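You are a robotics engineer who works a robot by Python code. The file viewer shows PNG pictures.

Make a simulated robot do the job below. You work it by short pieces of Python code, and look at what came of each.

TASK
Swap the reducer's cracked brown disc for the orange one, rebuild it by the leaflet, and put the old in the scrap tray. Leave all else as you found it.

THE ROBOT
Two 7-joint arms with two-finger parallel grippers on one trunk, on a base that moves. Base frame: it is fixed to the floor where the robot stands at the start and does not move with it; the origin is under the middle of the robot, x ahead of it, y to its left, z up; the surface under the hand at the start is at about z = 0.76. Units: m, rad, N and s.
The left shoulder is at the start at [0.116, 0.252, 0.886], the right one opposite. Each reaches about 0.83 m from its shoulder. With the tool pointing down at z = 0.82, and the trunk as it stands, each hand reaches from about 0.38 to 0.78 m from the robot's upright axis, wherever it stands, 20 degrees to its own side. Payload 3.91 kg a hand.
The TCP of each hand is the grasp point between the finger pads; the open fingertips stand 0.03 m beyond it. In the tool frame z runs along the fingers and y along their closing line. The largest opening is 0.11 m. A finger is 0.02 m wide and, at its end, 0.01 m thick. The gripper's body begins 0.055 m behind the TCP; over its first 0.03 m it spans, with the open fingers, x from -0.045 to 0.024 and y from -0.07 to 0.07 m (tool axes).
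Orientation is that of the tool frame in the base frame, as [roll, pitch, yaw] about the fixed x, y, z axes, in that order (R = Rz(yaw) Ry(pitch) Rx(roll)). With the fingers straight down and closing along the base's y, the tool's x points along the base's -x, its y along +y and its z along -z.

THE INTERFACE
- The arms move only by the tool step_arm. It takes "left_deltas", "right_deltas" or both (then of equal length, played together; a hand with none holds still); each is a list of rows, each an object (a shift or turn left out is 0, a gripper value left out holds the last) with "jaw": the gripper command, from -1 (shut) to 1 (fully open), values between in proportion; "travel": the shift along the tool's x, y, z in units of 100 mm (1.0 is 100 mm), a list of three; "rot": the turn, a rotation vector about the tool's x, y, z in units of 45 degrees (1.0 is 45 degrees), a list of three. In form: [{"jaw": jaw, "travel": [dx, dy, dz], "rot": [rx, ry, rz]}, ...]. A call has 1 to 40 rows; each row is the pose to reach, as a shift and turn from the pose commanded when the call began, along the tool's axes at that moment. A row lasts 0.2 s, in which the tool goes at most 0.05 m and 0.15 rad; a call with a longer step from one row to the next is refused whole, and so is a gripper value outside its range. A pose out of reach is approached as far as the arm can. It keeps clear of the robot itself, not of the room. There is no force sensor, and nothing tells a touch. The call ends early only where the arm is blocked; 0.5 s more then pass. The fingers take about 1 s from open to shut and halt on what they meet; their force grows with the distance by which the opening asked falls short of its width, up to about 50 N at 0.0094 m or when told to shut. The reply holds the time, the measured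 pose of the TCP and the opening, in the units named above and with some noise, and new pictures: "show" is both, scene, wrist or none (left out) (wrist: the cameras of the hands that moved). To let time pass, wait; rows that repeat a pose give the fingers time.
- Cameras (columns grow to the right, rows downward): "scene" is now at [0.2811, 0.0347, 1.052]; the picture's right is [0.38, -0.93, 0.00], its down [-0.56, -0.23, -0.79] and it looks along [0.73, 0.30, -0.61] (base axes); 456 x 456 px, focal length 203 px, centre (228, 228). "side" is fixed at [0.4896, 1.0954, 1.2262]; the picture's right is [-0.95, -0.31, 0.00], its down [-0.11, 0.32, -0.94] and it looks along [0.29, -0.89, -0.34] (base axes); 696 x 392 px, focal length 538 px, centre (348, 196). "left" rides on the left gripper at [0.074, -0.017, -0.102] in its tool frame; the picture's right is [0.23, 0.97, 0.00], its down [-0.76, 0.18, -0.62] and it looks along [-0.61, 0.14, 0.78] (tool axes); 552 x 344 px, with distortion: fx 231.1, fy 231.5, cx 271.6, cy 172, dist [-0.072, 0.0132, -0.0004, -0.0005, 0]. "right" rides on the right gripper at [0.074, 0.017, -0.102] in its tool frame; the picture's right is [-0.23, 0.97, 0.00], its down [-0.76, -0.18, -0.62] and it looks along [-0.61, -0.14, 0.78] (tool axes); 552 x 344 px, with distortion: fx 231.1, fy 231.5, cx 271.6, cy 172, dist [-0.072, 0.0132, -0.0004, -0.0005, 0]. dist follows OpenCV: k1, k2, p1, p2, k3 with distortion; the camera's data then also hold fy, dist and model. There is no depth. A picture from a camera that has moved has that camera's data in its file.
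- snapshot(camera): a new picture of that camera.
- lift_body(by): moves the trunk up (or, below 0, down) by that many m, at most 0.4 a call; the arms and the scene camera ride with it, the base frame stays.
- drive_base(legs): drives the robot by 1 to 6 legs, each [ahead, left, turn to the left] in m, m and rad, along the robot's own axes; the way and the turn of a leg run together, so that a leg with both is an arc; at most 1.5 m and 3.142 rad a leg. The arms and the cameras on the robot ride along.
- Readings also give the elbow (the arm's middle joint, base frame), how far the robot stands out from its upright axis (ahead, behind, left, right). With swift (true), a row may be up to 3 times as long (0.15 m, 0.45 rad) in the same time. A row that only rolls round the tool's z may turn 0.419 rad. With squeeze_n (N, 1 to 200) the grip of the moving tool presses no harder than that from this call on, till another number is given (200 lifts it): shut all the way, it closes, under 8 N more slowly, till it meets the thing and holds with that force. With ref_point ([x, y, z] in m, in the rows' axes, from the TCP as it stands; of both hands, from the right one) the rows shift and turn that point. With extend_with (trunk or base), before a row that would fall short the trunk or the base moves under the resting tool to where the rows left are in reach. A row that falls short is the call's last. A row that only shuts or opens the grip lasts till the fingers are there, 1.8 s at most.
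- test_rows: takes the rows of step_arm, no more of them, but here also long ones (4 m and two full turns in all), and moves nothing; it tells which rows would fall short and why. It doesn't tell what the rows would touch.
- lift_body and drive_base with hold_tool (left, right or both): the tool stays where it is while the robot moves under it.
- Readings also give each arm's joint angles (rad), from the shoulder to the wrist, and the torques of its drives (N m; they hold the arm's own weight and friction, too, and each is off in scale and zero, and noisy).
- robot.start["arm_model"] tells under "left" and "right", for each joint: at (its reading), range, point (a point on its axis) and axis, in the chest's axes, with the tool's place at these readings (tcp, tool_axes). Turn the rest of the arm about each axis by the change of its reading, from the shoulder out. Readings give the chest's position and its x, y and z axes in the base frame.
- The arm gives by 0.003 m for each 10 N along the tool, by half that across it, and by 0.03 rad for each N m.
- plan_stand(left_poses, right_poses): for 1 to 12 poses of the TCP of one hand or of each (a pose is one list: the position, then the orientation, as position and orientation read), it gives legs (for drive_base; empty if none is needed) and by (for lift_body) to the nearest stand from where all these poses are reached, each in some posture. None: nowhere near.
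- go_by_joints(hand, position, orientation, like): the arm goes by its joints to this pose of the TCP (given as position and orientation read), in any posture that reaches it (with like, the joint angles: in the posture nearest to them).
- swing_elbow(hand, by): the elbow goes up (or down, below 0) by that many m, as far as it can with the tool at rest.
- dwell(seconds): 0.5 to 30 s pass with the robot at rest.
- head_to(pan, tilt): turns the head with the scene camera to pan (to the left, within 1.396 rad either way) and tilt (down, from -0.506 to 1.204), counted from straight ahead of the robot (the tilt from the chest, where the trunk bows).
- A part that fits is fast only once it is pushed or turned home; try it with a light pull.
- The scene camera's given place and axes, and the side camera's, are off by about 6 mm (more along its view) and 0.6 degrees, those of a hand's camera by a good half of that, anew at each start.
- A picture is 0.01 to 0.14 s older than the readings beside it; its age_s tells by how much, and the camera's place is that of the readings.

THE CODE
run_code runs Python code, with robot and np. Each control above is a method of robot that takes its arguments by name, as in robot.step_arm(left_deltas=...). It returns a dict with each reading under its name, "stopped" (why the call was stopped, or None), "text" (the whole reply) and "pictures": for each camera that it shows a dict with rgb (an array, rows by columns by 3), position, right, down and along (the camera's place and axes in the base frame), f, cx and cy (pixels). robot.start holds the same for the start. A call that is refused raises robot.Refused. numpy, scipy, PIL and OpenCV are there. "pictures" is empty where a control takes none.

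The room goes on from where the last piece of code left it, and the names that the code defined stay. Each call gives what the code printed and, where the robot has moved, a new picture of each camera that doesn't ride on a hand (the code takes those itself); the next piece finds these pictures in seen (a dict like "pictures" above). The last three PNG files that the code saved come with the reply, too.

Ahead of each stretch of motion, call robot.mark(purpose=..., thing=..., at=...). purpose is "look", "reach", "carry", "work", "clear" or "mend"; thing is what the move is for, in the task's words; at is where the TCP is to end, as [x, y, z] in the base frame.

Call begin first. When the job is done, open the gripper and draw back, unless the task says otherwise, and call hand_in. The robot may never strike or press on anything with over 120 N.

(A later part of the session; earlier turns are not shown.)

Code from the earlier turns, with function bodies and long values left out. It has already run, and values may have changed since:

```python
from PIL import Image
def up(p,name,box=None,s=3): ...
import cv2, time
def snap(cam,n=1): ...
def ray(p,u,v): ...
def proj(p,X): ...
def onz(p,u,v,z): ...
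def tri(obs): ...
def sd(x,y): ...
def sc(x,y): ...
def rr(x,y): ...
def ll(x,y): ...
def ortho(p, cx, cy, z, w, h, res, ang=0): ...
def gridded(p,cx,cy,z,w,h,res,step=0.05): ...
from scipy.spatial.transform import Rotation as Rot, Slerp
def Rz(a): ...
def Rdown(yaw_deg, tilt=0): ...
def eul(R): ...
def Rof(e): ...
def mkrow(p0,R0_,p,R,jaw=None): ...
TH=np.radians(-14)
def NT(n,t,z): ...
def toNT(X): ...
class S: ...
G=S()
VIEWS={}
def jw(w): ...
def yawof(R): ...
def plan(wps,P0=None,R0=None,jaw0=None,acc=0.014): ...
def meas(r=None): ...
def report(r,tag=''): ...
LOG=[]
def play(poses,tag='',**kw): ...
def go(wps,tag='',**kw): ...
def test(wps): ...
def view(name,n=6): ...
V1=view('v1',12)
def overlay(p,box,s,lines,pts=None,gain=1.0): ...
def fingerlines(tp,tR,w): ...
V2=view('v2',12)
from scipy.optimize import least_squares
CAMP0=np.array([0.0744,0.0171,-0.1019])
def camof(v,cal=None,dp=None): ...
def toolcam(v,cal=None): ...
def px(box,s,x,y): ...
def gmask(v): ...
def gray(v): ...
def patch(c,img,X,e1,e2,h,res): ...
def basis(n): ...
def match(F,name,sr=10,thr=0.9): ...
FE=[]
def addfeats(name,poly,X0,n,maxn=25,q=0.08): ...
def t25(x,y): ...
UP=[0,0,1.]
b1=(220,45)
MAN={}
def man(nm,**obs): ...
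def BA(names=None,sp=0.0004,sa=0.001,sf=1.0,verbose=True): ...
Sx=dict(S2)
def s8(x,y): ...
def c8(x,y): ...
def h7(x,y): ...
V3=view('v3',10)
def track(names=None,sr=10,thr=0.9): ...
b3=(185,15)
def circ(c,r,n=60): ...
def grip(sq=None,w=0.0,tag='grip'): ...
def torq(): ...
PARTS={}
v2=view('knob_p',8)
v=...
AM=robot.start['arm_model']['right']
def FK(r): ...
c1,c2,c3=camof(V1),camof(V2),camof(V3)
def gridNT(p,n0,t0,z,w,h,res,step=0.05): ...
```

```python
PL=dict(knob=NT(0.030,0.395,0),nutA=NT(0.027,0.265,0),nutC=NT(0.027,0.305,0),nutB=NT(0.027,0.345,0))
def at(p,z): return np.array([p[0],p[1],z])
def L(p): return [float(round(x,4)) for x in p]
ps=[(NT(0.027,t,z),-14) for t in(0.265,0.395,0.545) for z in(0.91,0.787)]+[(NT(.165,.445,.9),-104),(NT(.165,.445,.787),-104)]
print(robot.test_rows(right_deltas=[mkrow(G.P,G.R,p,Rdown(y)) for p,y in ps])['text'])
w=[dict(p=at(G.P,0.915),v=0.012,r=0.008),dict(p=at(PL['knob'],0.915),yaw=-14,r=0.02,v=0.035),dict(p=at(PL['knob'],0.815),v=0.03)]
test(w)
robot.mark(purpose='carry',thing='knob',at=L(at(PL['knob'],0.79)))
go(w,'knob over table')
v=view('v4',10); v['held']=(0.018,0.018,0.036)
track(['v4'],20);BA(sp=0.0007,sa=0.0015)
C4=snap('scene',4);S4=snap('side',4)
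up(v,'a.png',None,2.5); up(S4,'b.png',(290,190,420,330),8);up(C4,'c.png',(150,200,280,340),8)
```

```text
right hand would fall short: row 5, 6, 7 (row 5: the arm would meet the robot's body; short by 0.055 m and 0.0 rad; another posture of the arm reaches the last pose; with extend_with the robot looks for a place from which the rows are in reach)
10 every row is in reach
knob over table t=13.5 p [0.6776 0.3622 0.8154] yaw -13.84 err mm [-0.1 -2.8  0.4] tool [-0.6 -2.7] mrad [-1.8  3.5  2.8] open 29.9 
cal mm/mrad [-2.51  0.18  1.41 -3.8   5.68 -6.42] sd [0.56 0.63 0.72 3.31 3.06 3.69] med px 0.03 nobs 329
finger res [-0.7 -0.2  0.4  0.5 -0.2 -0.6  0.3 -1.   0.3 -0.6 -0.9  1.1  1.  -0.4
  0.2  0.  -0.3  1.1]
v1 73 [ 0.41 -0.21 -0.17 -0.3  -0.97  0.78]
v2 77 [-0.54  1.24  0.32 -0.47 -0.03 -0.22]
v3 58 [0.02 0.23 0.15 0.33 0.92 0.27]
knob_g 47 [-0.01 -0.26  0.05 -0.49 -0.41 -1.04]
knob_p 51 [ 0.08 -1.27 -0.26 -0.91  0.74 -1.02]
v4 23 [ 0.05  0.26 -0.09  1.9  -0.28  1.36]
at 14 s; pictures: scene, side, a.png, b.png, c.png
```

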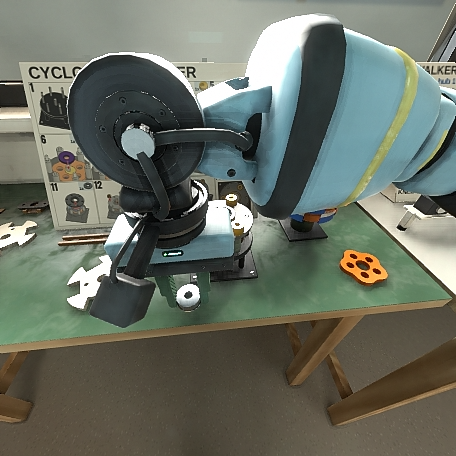

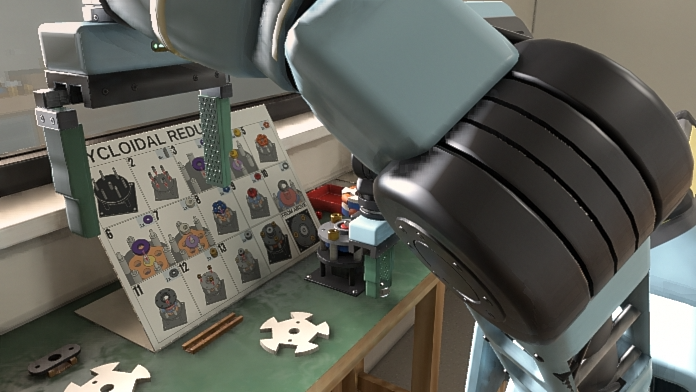

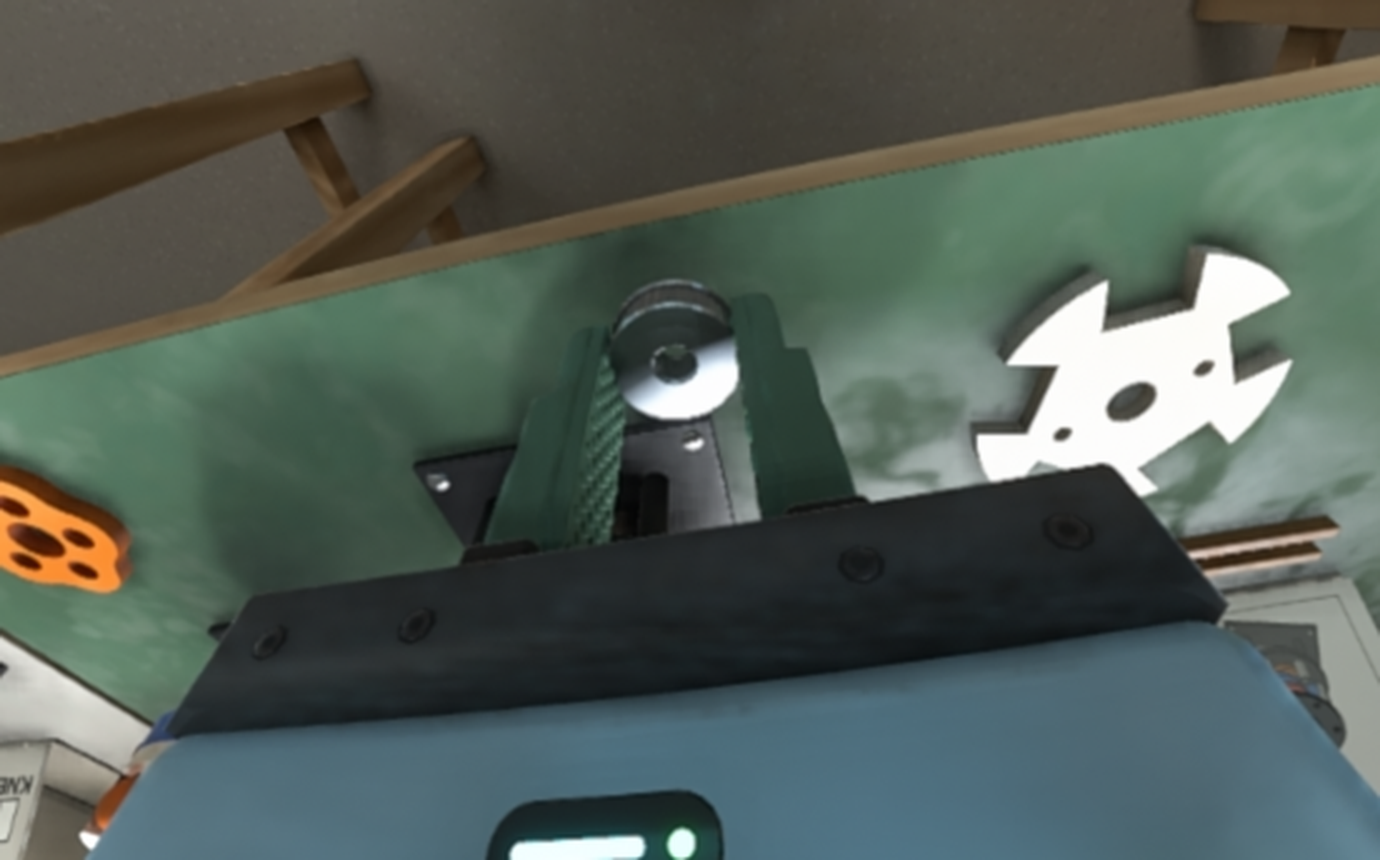

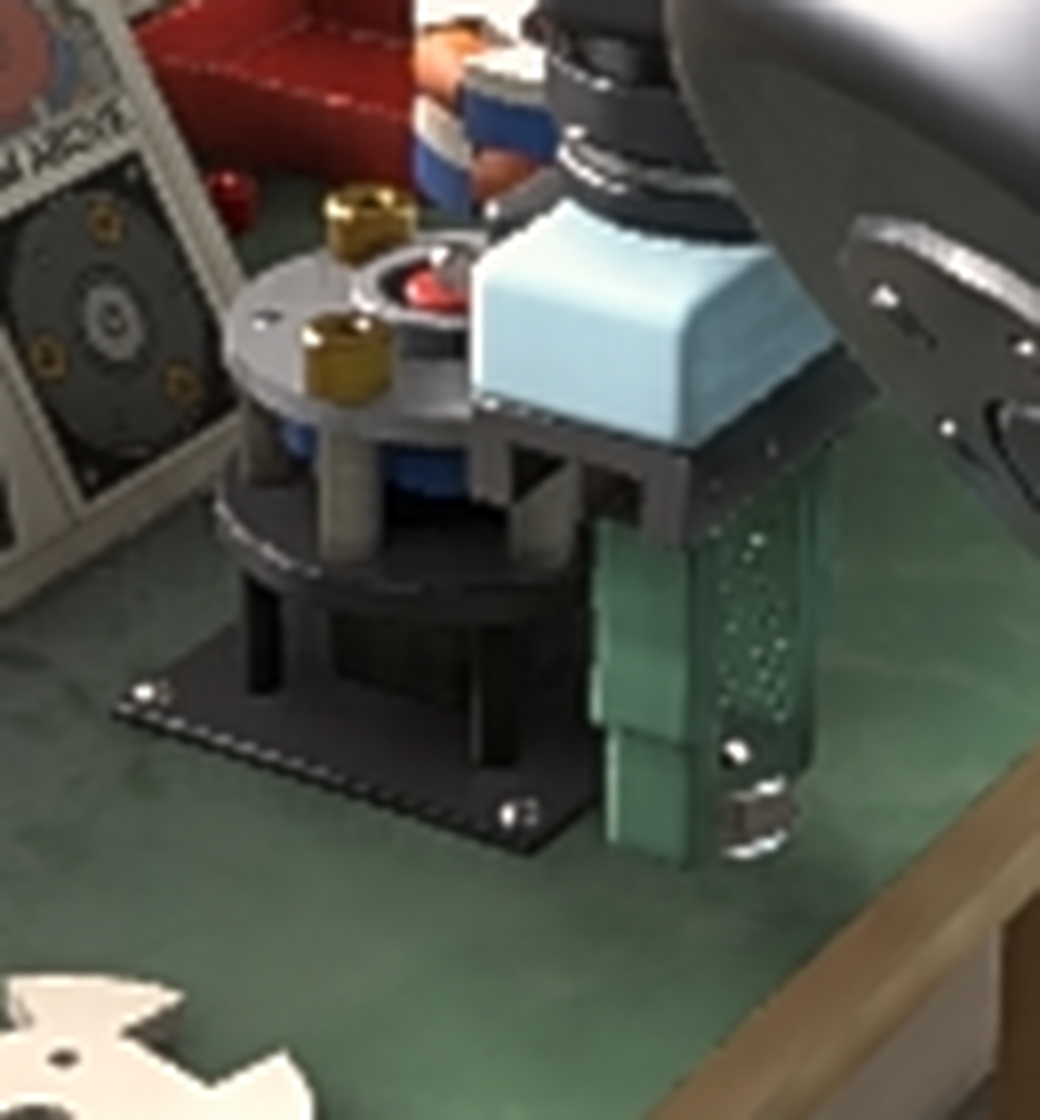

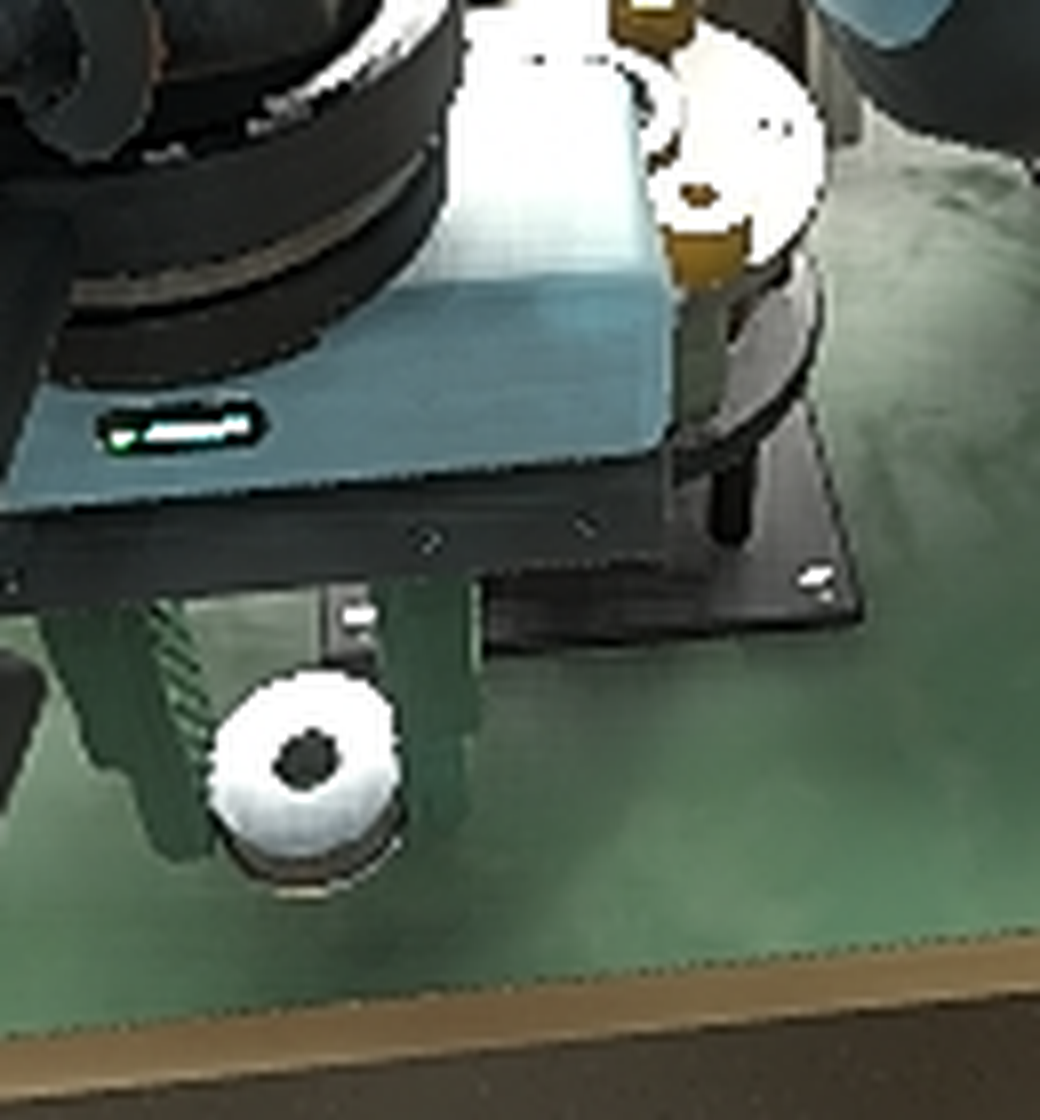

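```python
V4=VIEWS['v4']
man('s1',v4=t25(438,482));man('s2',v4=t25(693,440));BA(sp=0.0007,sa=0.0015,verbose=False)
for k,F in MAN.items(): print(k,F['X'])
print(np.median([F['X'][2] for F in FE[:22] if len(F['obs'])>3]))
def hp(im):
    g=cv2.cvtColor(im,cv2.COLOR_RGB2GRAY).astype(np.float32); return cv2.GaussianBlur(g,(0,0),1.5)-cv2.GaussianBlur(g,(0,0),6)
def sweep(na,nb,n0,t0,w,h,zs):
    c=NT(n0,t0,0);out=[]
    for z in zs:
        a=hp(ortho(camof(VIEWS[na]),c[0],c[1],z,w,h,.0005,TH));b=hp(ortho(camof(VIEWS[nb]),c[0],c[1],z,w,h,.0005,TH))
        out.append(np.corrcoef(a.ravel(),b.ravel())[0,1])
    i=int(np.argmax(out));return round(zs[i],4),round(out[i],2)
zs=np.arange(.748,.768,.0005)
for nb in('v1','v2','v3'):
    print(nb,sweep('v4',nb,.11,.2,.08,.06,zs),sweep('v4',nb,.06,.23,.08,.06,zs),sweep('v4',nb,.1,.46,.035,.06,zs),sweep('v4',nb,.1,.65,.07,.08,zs))
print(np.round((FK(G.last)[0]-camof(V4)['tp2'])*1000,2),G.last['chest position'],G.last['right_joint angles'],torq())
tc=toolcam(V4)
Kt=onz(tc,*px((200,40),4.5,315,481),0.0195); print(Kt)
Image.fromarray(overlay(tc,(230,95,315,180),12,[circ(Kt,.0155),circ(Kt+[0,0,.0005],.016),circ(Kt+[0,0,.012],.016),circ(Kt+[0,0,.015],.016)],gain=1.5)).save('a.png')
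up(V4,'b.png',(375,85,525,205),8)
```

```text
s1 [0.7003 0.2543 0.7644]
s2 [0.7242 0.3453 0.7638]
h1 [0.7288 0.316  0.8479]
h2 [0.7485 0.2484 0.8439]
h3 [0.796  0.2984 0.8463]
knob [0.7563 0.2883 0.8711]
nutA [0.7185 0.2779 0.8612]
nutC [0.7863 0.2596 0.8597]
0.7653619062186425
v1 (np.float64(0.7485), np.float64(0.27)) (np.float64(0.759), np.float64(0.78)) (np.float64(0.768), np.float64(0.17)) (np.float64(0.748), np.float64(0.0))
v2 (np.float64(0.7485), np.float64(0.29)) (np.float64(0.767), np.float64(0.07)) (np.float64(0.7485), np.float64(0.22)) (np.float64(0.76), np.float64(0.0))
v3 (np.float64(0.7485), np.float64(0.31)) (np.float64(0.76), np.float64(0.1)) (np.float64(0.7485), np.float64(0.19)) (np.float64(0.748), np.float64(0.07))
[ 0.14  0.38 -1.5 ] [0.3391, 0.4261, 0.9013] [2.527, 0.173, -1.454, 1.796, -1.316, 1.67, -1.511] [18.94  0.64  8.21  0.47  0.1   0.36  0.07]
[-0.0006 -0.0003  0.0195]
at 14 s; pictures: a.png, b.png
```

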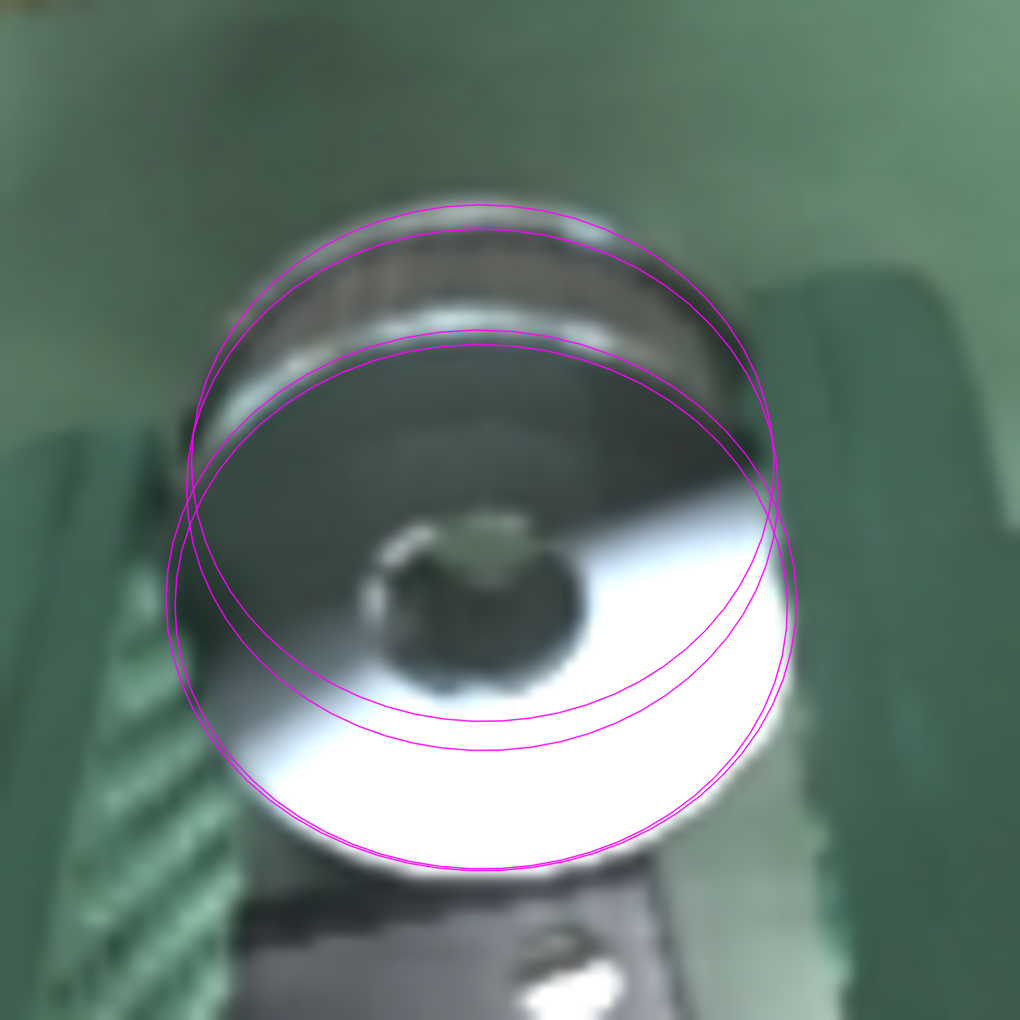

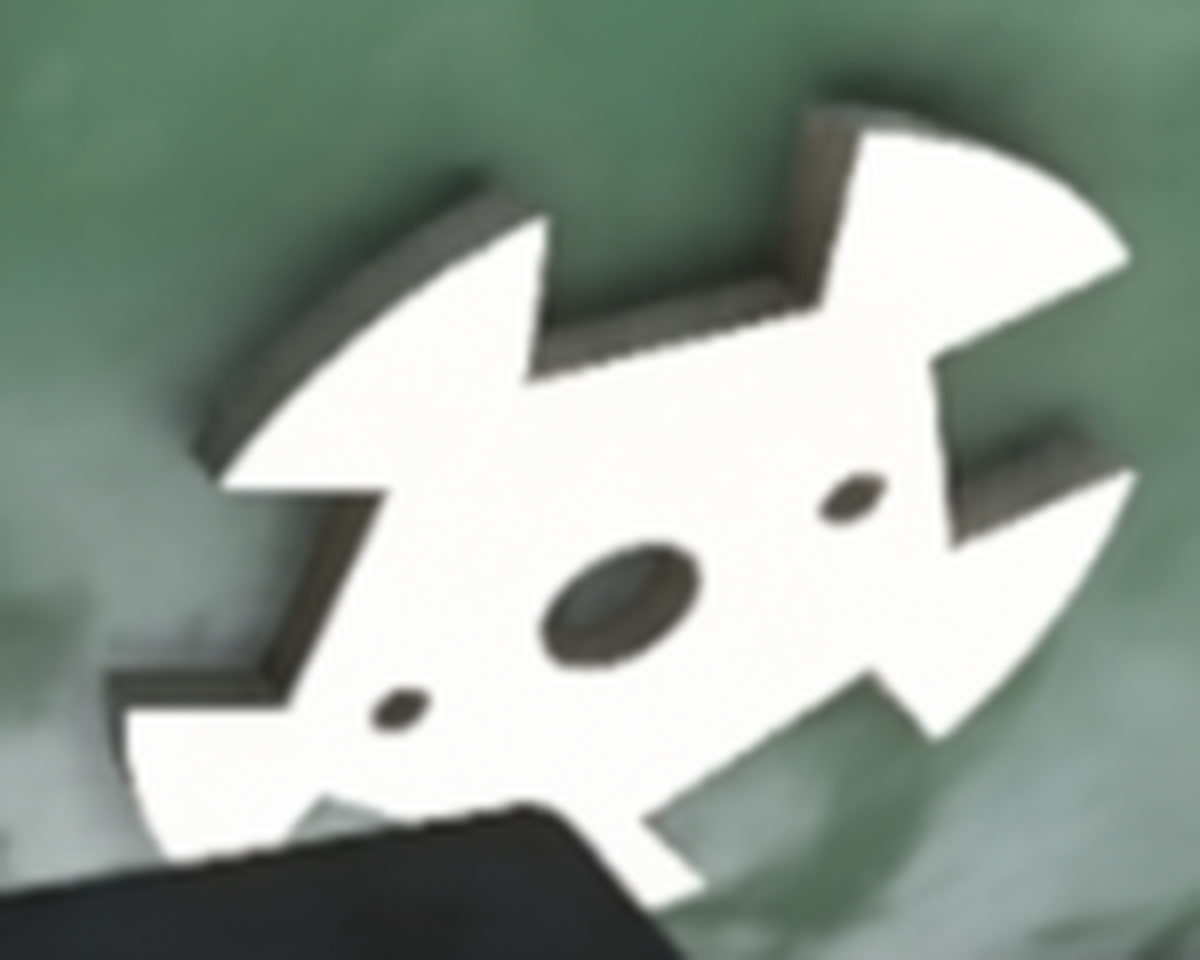

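```python
c4=camof(V4)
for tpx,bpx in [((862,130),(808,108)),((126,710),(104,678)),((549,212),(497,180)),((820,305),(772,275)),((1138,472),(1077,432))]:
    X=onz(c4,*px((375,85),8,*tpx),0.7654); zz=np.arange(.75,.765,.0001)
    e=np.linalg.norm(proj(c4,np.array([[X[0],X[1],z] for z in zz]))-px((375,85),8,*bpx),axis=1); print(zz[e.argmin()],e.min())
def loc(name,sr=14,sp=0.001,sa=0.002,verbose=True):
    v=VIEWS[name]; v.setdefault('dp',np.zeros(6))
    for it in range(2):
        for F in FE:
            if len(F['obs'])>=3 and F['ref']!=name:
                o=match(F,name,sr if it==0 else 5)
                if o: F['obs'][name]=o
                else: F['obs'].pop(name,None)
        fs=[F for F in FE+list(MAN.values()) if name in F['obs'] and len(F['obs'])>=3]
        if len(fs)<4: print('few features',len(fs)); break
        X=np.array([F['X'] for F in fs]);O=np.array([F['obs'][name] for F in fs]);w=np.ones(len(fs))
        for k in range(4):
            s=least_squares(lambda d:np.r_[((proj(camof(v,None,d*1e-3),X)-O)*np.sqrt(w)[:,None]/.25).ravel(),d*1e-3/np.array([sp]*3+[sa]*3)],v['dp']*1e3)
            v['dp']=s.x*1e-3;e=np.linalg.norm(proj(camof(v),X)-O,axis=1);w=1/(1+(e/.4)**2)
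    c=camof(v)
    if verbose: print(name,'loc',np.round(c['tp2'],4),'yaw %.2f'%yawof(c['tR2']),'true-cmd',np.round((c['tp2']-v['cmd'][0])*1000,1),'rot',np.round(Rot.from_matrix(c['tR2']@v['cmd'][1].T).as_rotvec()*1000,1),'FK-true',np.round((v['fk']-c['tp2'])*1000,1) if 'fk' in v else '','n',len(fs),'med %.2f'%(np.median(e) if len(fs)>=4 else -1))
    return c['tp2'],c['tR2']
def look(name,held=None,n=8):
    v=view(name,n); v['fk']=FK(G.last)[0]; v['tq']=torq()
    if held: v['held']=held
    loc(name); return v
robot.mark(purpose='carry',thing='knob',at=L(at(G.P,0.7915)))
go([dict(p=at(G.P,0.797),v=0.012),dict(p=at(G.P,0.7915),v=0.003)],'knob down')
v=look('knob_t',(0.018,0.018,0.036)); print(torq())
up(v,'a.png',(200,60,350,200),6)
```

```text
0.758899999999999 0.7542348510815701
0.7596999999999989 0.16294020526661532
0.7574999999999992 0.4992990226236658
0.758799999999999 0.17573412609546527
0.7574999999999992 0.07988967542221884
knob down t=14.6 p [0.6766 0.364  0.7922] yaw -13.84 err mm [-1.1 -1.   0.7] tool [ 0.8 -1.2] mrad [-1.8  3.5  2.8] open 29.9 
knob_t loc [0.6774 0.3638 0.7925] yaw -13.77 true-cmd [-0.3 -1.2  1. ] rot [-0.7  2.7  4. ] FK-true [ 0.4  0.2 -1.1] n 13 med 0.17
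[18.43 -0.62  7.99  1.19  0.24  0.31  0.08]
at 15 s; pictures: scene, side, a.png
```

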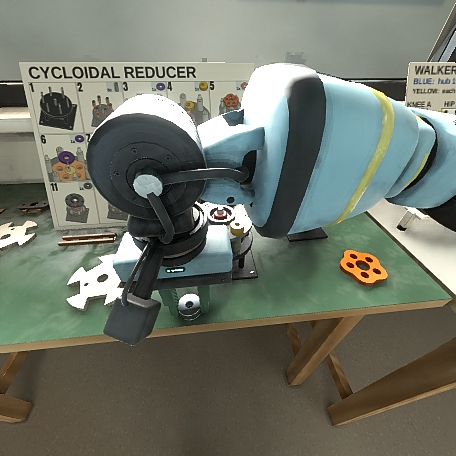

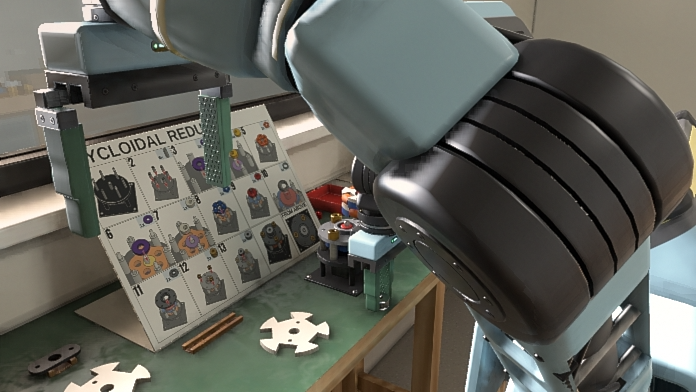

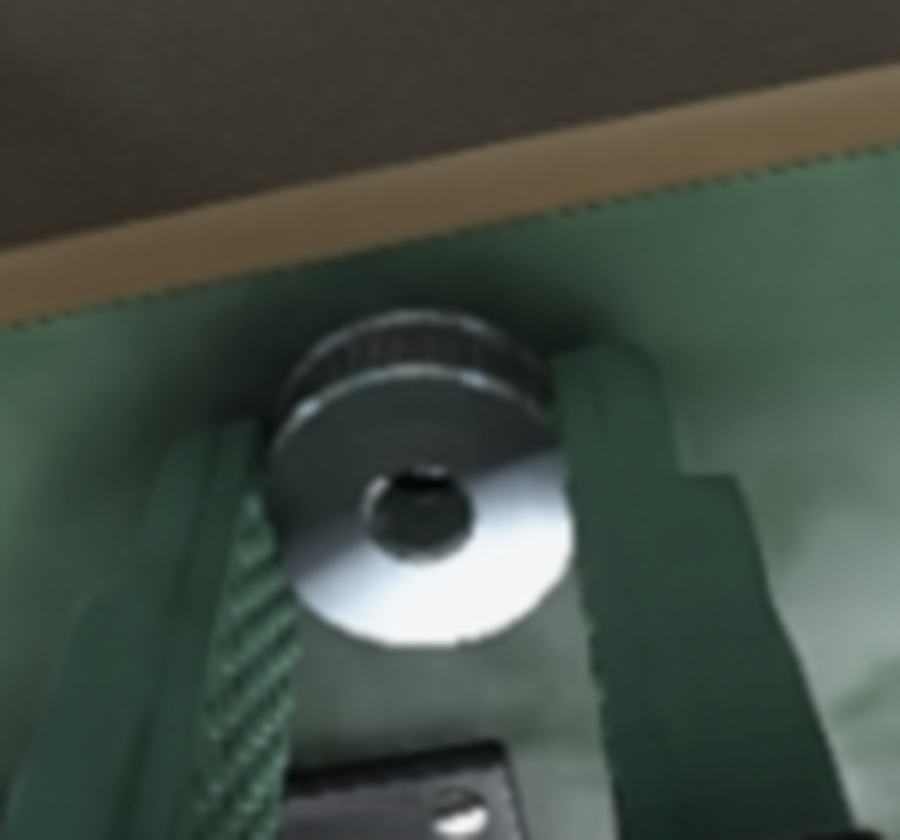

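```python
def shift(va,vb,box):
    a=gray(va)[box[1]:box[3],box[0]:box[2]];b=gray(vb)[box[1]-8:box[3]+8,box[0]-8:box[2]+8]
    a=cv2.resize(a,None,fx=8,fy=8,interpolation=cv2.INTER_CUBIC);b=cv2.resize(b,None,fx=8,fy=8,interpolation=cv2.INTER_CUBIC)
    _,mx,_,(i,j)=cv2.minMaxLoc(cv2.matchTemplate(b,a,cv2.TM_CCOEFF_NORMED));return i/8-8,j/8-8,round(mx,2)
def release(name,w,held=None):
    PARTS[name]['put']=(G.P.copy(),G.R.copy())
    robot.mark(purpose='clear',thing=PARTS[name].get('label',name),at=L(G.P))
    grip(None,w,'release'); return look(name+'_r',held)
v=release('knob',0.042,(0.018,0.018,0.036))
print(shift(VIEWS['knob_g'],VIEWS['knob_t'],(254,115,286,166)),shift(VIEWS['knob_t'],v,(254,108,286,166)))
NB=np.array([0.766,0.3272,0.8605])
robot.mark(purpose='reach',thing='brass nut',at=L(at(NB,0.880)))
w=[dict(p=at(G.P,0.815),v=0.02),dict(p=at(G.P,0.912),r=0.02),dict(p=at(NB,0.912),yaw=-80,w=0.029,r=0.005),dict(p=at(NB,0.905),v=0.02)]
test(w); go(w,'hover B')
v=look('v5');track(None,10);BA(sp=0.0007,sa=0.0015)
up(v,'a.png',None,2.5); up(v,'b.png',(170,30,350,200),6)
```

```text
release t=15.1 p [0.6767 0.3637 0.7908] yaw -13.84 err mm [-1.  -1.3 -0.7] tool [ 0.6 -1.5] mrad [-2.8  3.8  2.8] open 41.9 
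knob_r loc [0.6774 0.3641 0.7913] yaw -13.77 true-cmd [-0.3 -0.9 -0.2] rot [-1.4  2.9  4. ] FK-true [ 0.1 -0.2 -1.3] n 11 med 0.26
(0.875, 0.375, 0.82) (-0.25, 0.875, 0.99)
14 every row is in reach
hover B t=18.4 p [0.764  0.3272 0.9046] yaw -80.08 err mm [-2.   0.  -0.4] tool [ 0.3 -2. ] mrad [-0.5 -2.7 -1.3] open 28.9 
few features 0
v5 loc [0.764  0.3272 0.9046] yaw -80.08 true-cmd [-2.   0.  -0.4] rot [-0.5 -2.7 -1.3] FK-true [0.3 0.3 0.5] n 0 med -1.00
cal mm/mrad [-2.43  0.01  0.95 -4.95  7.03 -8.28] sd [0.48 0.54 0.68 2.45 2.2  3.34] med px 0.03 nobs 374
finger res [-0.7 -0.2  0.4  0.5 -0.5 -0.3 -0.1 -0.8  0.3 -0.6 -1.1  1.3  0.9 -0.4
  0.2  0.1 -0.5  1.2]
knob_g 48 [-0.22 -0.22 -0.1  -0.72 -0.37 -1.3 ]
knob_p 49 [-0.09 -1.25 -0.4  -1.11  0.89 -1.19]
v4 25 [-0.41  0.24 -0.1   1.39  0.    1.06]
knob_t 14 [ 0.3  -0.12  0.26  0.64 -0.29  0.73]
knob_r 12 [ 0.19  0.45  0.42  0.94 -0.45  0.86]
v5 15 [ 0.82 -0.18 -0.08 -0.26 -0.49  0.23]
at 18 s; pictures: scene, side, a.png, b.png
```

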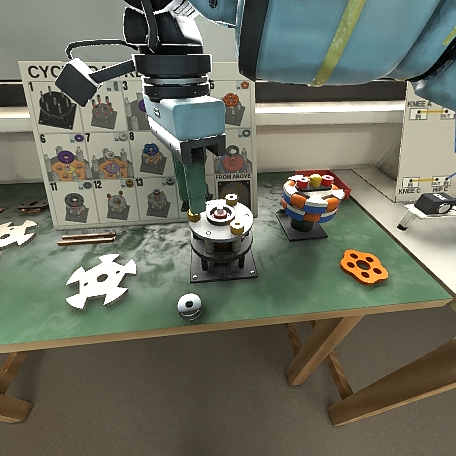

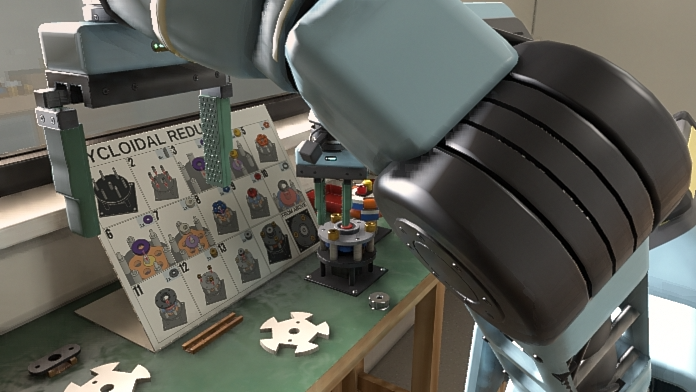

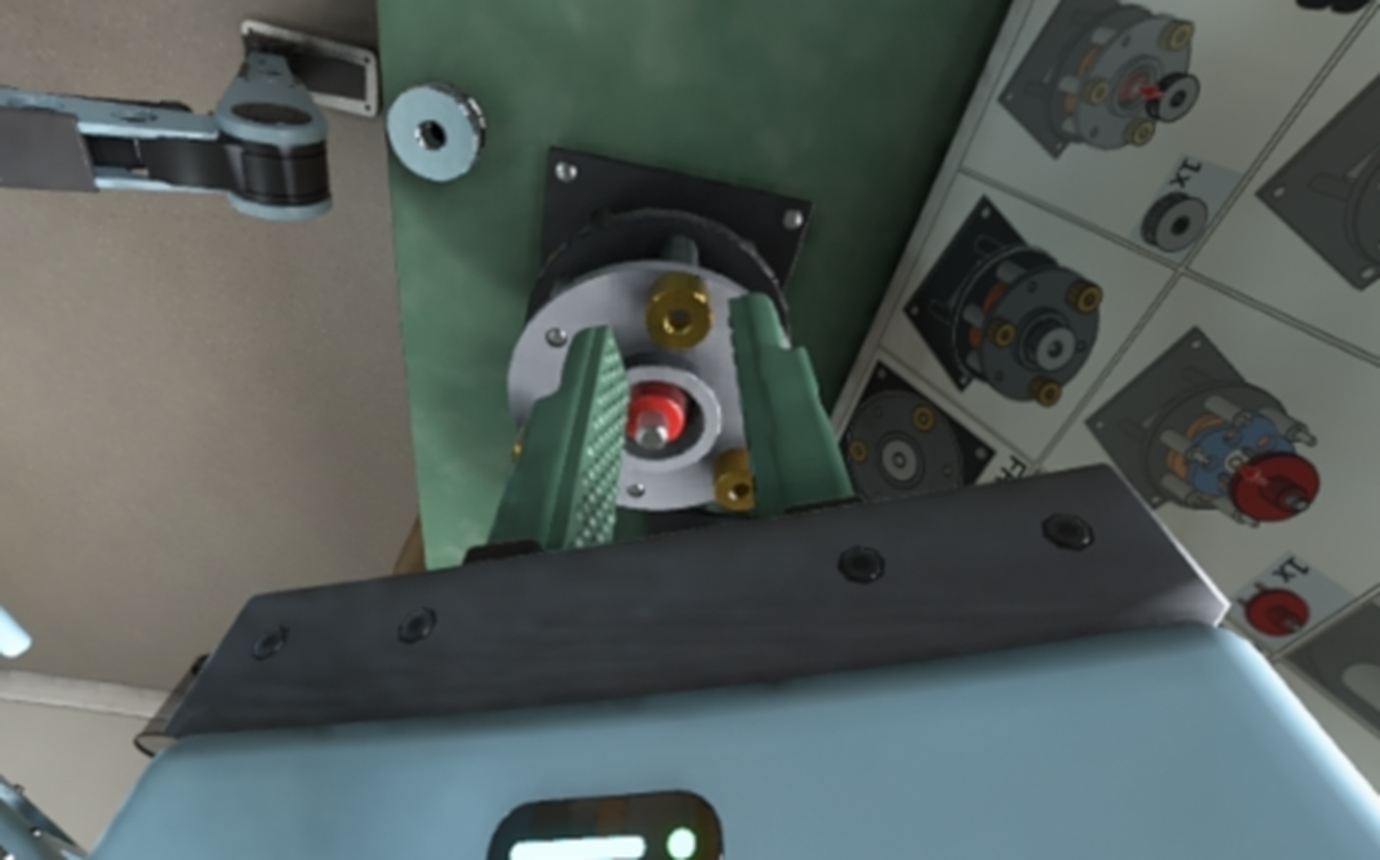

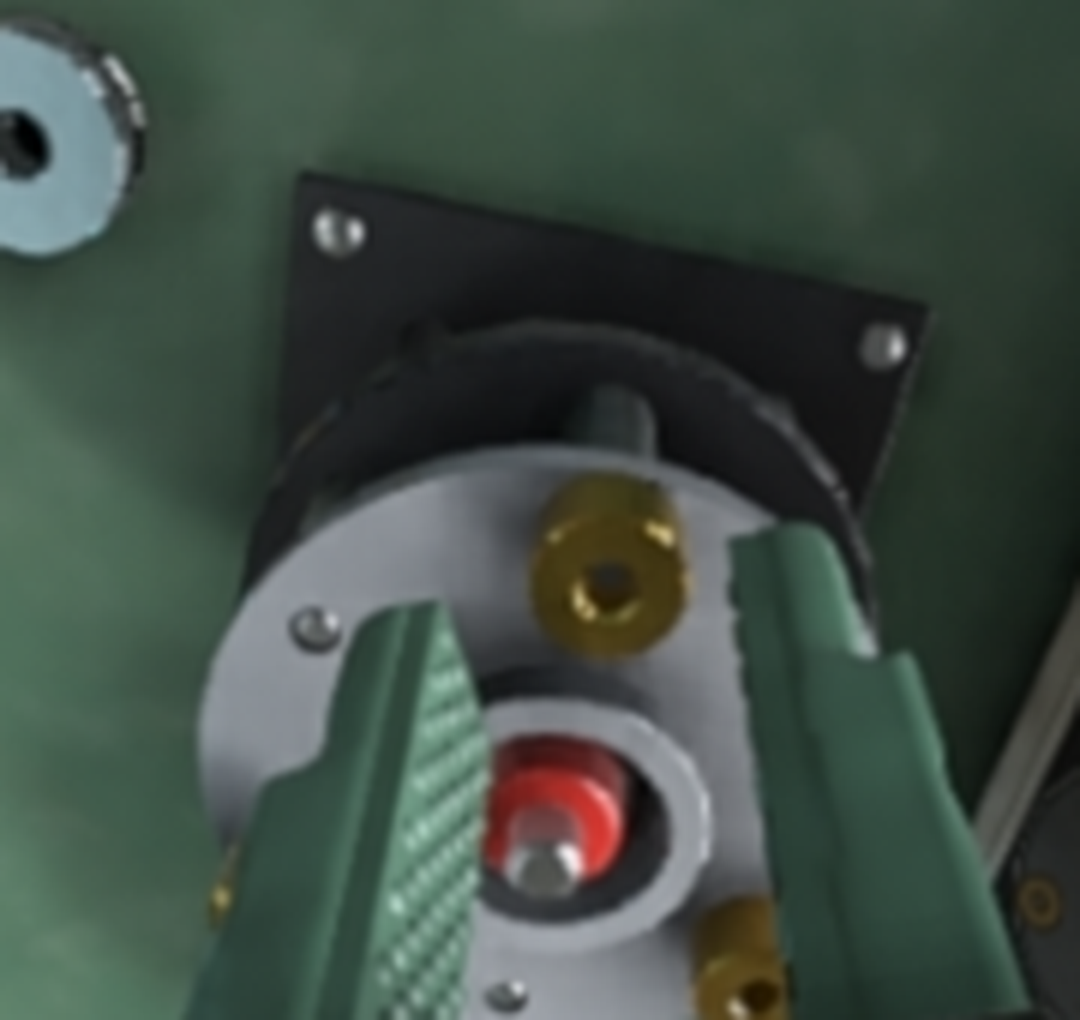

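```python
V5=VIEWS['v5'];b5=(170,30)
man('s2',v5=px(b5,6,339,232));man('h1',v5=px(b5,6,316,628));man('h2',v5=px(b5,6,506,996))
BA(sp=0.0007,sa=0.0015,verbose=False)
def fitleaf():
    X=np.array([F['X'] for F in FE if abs(F['n'][2])<.9 and len(F['obs'])>=3]);w=np.ones(len(X))
    for i in range(6):
        c=(X*w[:,None]).sum(0)/w.sum();n=np.linalg.svd((X-c)*np.sqrt(w)[:,None])[2][2];n*=np.sign(n[2]);e=(X-c)@n;w=1/(1+(e/.0007)**2)
    print('leaf',c,n,len(X),np.median(abs(e))*1000);return c,n
cL,nL=fitleaf()
for F in FE:
    if abs(F['n'][2])<.9: F['n']=nL
addfeats('v5',np.array([[1010,0],[1380,0],[1380,700],[1110,450],[840,480],[840,410]])/2.5,cL,nL,70,0.03)
addfeats('v5',np.array([[380,70],[500,70],[500,190],[380,190]])/2.5,[0,0,.774],UP,4,0.1)
track(None,10);BA(sp=0.0007,sa=0.0015);track(None,6);BA(sp=0.0007,sa=0.0015)
cL,nL=fitleaf()
for k,F in MAN.items(): print(k,F['X'],[np.round(proj(camof(VIEWS[n]),F['X'])[0]-o,1) for n,o in F['obs'].items()])
def leafimg(v,res=0.0003,u0=-0.17,u1=0.24,v0=-0.09,v1=0.26):
    e1=np.cross([0,0,1],nL);e1/=np.linalg.norm(e1);e2=np.cross(nL,e1)
    uu,vv=np.meshgrid(np.arange(-u1,-u0,res),np.arange(v1,v0,-res))
    q=proj(v,(cL+uu[...,None]*e1+vv[...,None]*e2).reshape(-1,3)).reshape(uu.shape+(2,)).astype(np.float32)
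    return np.clip(cv2.remap(v['rgb'],q[...,0],q[...,1],cv2.INTER_CUBIC)*1.5,0,255).astype(np.uint8)
Image.fromarray(leafimg(camof(V5),0.0002,-0.2,0.06,-0.08,0.17)).save('a.png')
print(onz(camof(V5),*px(b5,6,609,590),0.8605))
```

```text
leaf [0.9214 0.4436 0.8001] [-0.8383  0.2196  0.4991] 25 0.16519692330892075
cal mm/mrad [-2.16  0.5   0.7  -2.58  6.5  -7.31] sd [0.46 0.45 0.65 1.76 1.99 3.28] med px 0.03 nobs 431
finger res [-0.5 -0.2  0.6  0.4 -0.8 -0.2 -0.3 -0.7  0.3 -0.5 -1.3  1.4  0.9 -0.4
  0.2  0.2 -0.7  1.4]
knob_g 48 [-0.35 -0.17 -0.01 -0.67 -0.22 -1.41]
knob_p 50 [-0.26 -1.19 -0.34 -1.01  0.91 -1.39]
v4 25 [-0.4   0.   -0.04  1.41  0.03  1.29]
knob_t 14 [ 0.33 -0.35  0.3   0.43 -0.31  0.78]
knob_r 12 [ 0.22  0.22  0.47  0.75 -0.47  0.91]
v5 40 [ 1.55 -0.05 -0.38  0.11 -0.04  0.43]
cal mm/mrad [-2.11  0.39  0.7  -3.35  6.2  -7.43] sd [0.46 0.45 0.65 1.82 1.97 3.29] med px 0.03 nobs 436
finger res [-0.5 -0.1  0.6  0.5 -0.8 -0.2 -0.3 -0.7  0.3 -0.5 -1.3  1.4  0.9 -0.4
  0.2  0.2 -0.7  1.4]
knob_g 48 [-0.33 -0.16  0.   -0.75 -0.24 -1.49]
knob_p 51 [-0.24 -1.18 -0.33 -1.11  0.89 -1.47]
v4 25 [-0.39  0.06 -0.02  1.41  0.09  1.27]
knob_t 14 [ 0.33 -0.32  0.33  0.52 -0.34  0.87]
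knob_r 13 [ 0.16  0.17  0.53  1.05 -0.49  1.17]
v5 41 [ 1.6  -0.08 -0.56  0.01 -0.11  0.45]
leaf [0.9137 0.4145 0.8005] [-0.8385  0.2204  0.4984] 31 0.0690775212499256
s1 [0.6994 0.2546 0.7653] [array([-0.1, -0.1]), array([-0.1,  0. ]), array([-0., -0.]), array([0.2, 0.1])]
s2 [0.7231 0.3454 0.7649] [array([-0. , -0.3]), array([-0.1,  0.1]), array([ 0., -0.]), array([-0.2,  0.2]), array([ 0.1, -0.3])]
h1 [0.7283 0.3164 0.8475] [array([-0.1, -0.4]), array([-0. ,  0.2]), array([ 0.1, -0. ]), array([0.1, 0.1])]
h2 [0.7466 0.2498 0.8473] [array([ 0.1, -0.4]), array([-0. , -0.2]), array([-0. ,  0.2]), array([0.1, 0.1])]
h3 [0.7951 0.2988 0.8471] [array([-0., -0.]), array([0.1, 0. ]), array([-0.1, -0. ])]
knob [0.7554 0.2887 0.8719] [array([0.1, 0.3]), array([ 0. , -0.1]), array([-0., -0.])]
nutA [0.7176 0.2782 0.8622] [array([-0.1, -0.1]), array([ 0.2, -0. ]), array([-0.1,  0.1])]
nutC [0.7852 0.2601 0.8607] [array([0., 0.]), array([-0., -0.])]
[0.7665 0.3266 0.8605]
at 18 s; pictures: a.png
```

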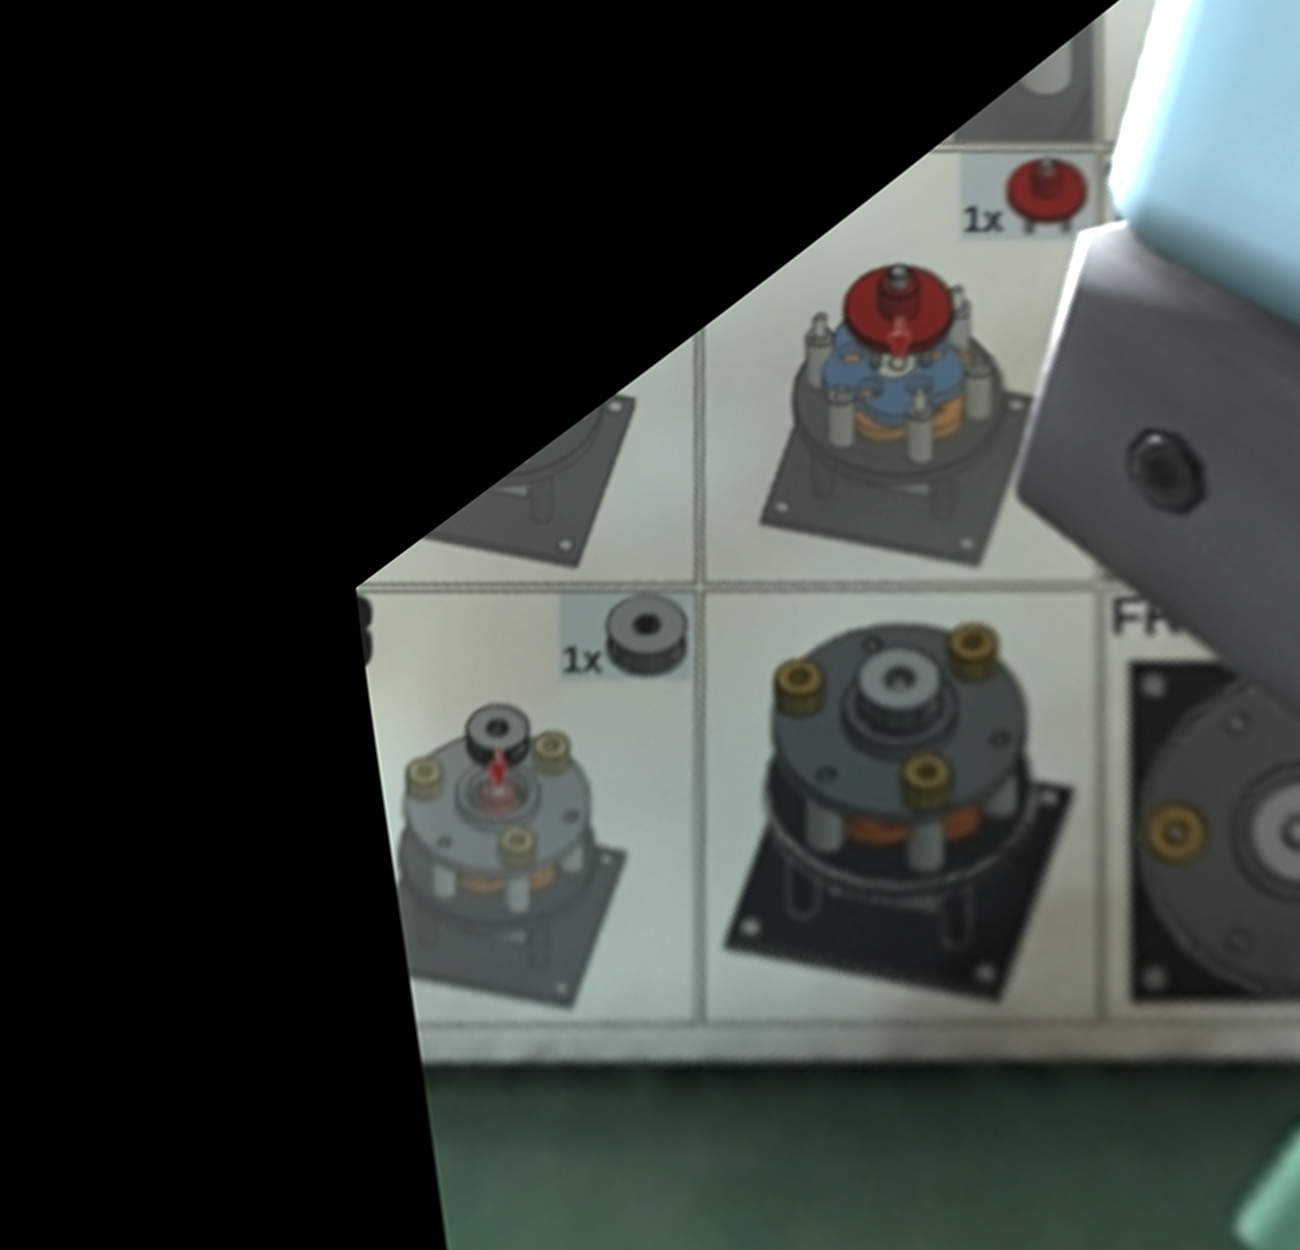

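```python
tgt=[0.7662,0.3272,0.8808]
robot.mark(purpose='reach',thing='brass nut',at=tgt)
go([dict(p=tgt,v=0.012)],'at B')
v0=look('nutB_o',(0.011,0.016,0.034))
grip(50)
PARTS['nutB']=dict(cmd=(G.P.copy(),G.R.copy()),w=G.last['right_opening'],label='brass nut')
v=look('nutB_g',(0.011,0.016,0.034)); print(torq())
robot.mark(purpose='work',thing='brass nut',at=L(G.P+[0,0,0.005]))
go([dict(p=G.P+[0,0,0.005],v=0.003)],'pull'); print(torq())
v2=look('nutB_p',(0.011,0.016,0.034))
Image.fromarray(np.hstack([overlay(x,(225,80,320,200),5,[]) for x in(v0,v,v2)])).save('a.png')
```

```text
at B t=19.5 p [0.7658 0.3271 0.8802] yaw -79.96 err mm [-0.4 -0.1 -0.6] tool [-0.  -0.4] mrad [-0.5 -2.7  0.7] open 28.9 
nutB_o loc [0.7659 0.3272 0.8798] yaw -80.07 true-cmd [-0.3  0.  -1. ] rot [-0.6 -3.3 -1.2] FK-true [-1.3 -0.1  0.4] n 14 med 0.07
grip t=20.0 p [0.7672 0.3279 0.8809] yaw -80.08 err mm [1.  0.7 0.1] tool [0.5 1.1] mrad [-0.4 -3.7 -1.3] open 16.5 
nutB_g loc [0.7664 0.3273 0.8805] yaw -80.17 true-cmd [ 0.2  0.1 -0.3] rot [-0.7 -3.8 -3. ] FK-true [-1.1 -0.4  0.6] n 14 med 0.07
[20.85  0.67  7.81  0.53  0.48  0.59  0.06]
pull t=20.6 p [0.7673 0.3279 0.8809] yaw -80.08 err mm [ 1.1  0.7 -4.9] tool [0.5 1.2] mrad [-0.5 -2.7 -1.3] open 16.5 
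[24.21  2.3  11.04 -2.06  0.    0.35 -0.05]
nutB_p loc [0.7665 0.3273 0.8805] yaw -80.19 true-cmd [ 0.3  0.1 -5.3] rot [-0.9 -2.8 -3.2] FK-true [-1.1 -0.2 -1.1] n 14 med 0.07
at 21 s; pictures: scene, side, a.png
```

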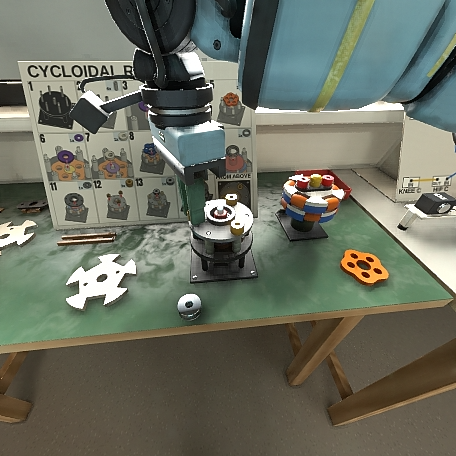

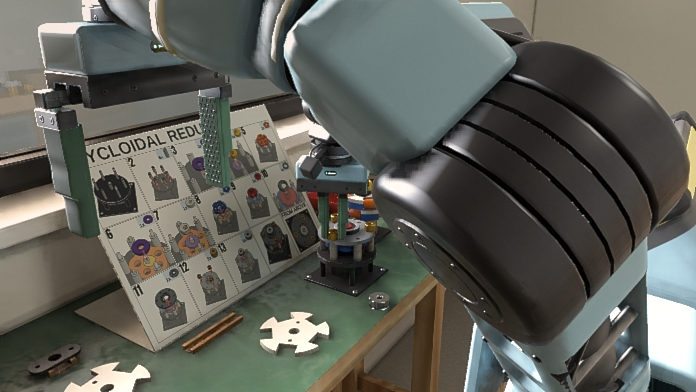

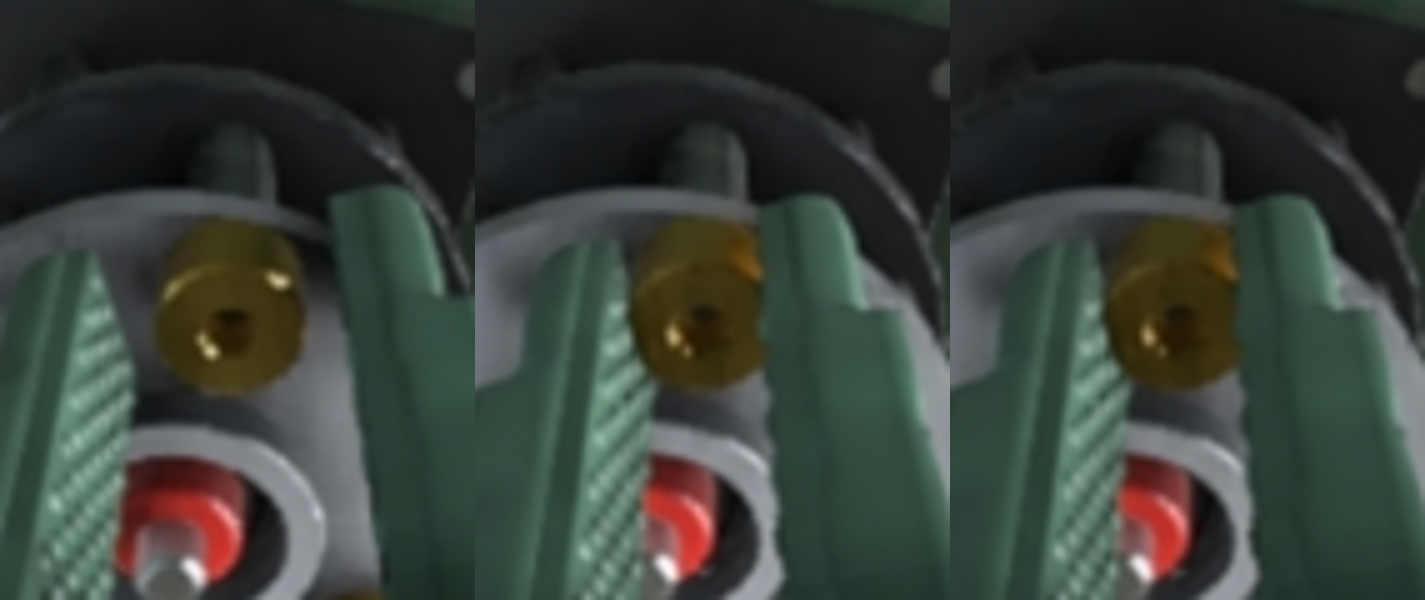

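```python
ims=[leafimg(camof(VIEWS[n]),0.00015,0.0,0.12,-0.05,0.06) for n in('v2','v3','knob_g')]
ims.append(leafimg(Sx,0.00015,0.0,0.12,-0.05,0.06))
Image.fromarray(np.vstack([np.hstack(ims[:2]),np.hstack(ims[2:])])).save('a.png')
up(VIEWS['nutB_p'],'b.png',None,2.5)
up(snap('left',6),'c.png',None,2.5)
```

```text
at 21 s; pictures: a.png, b.png, c.png
```

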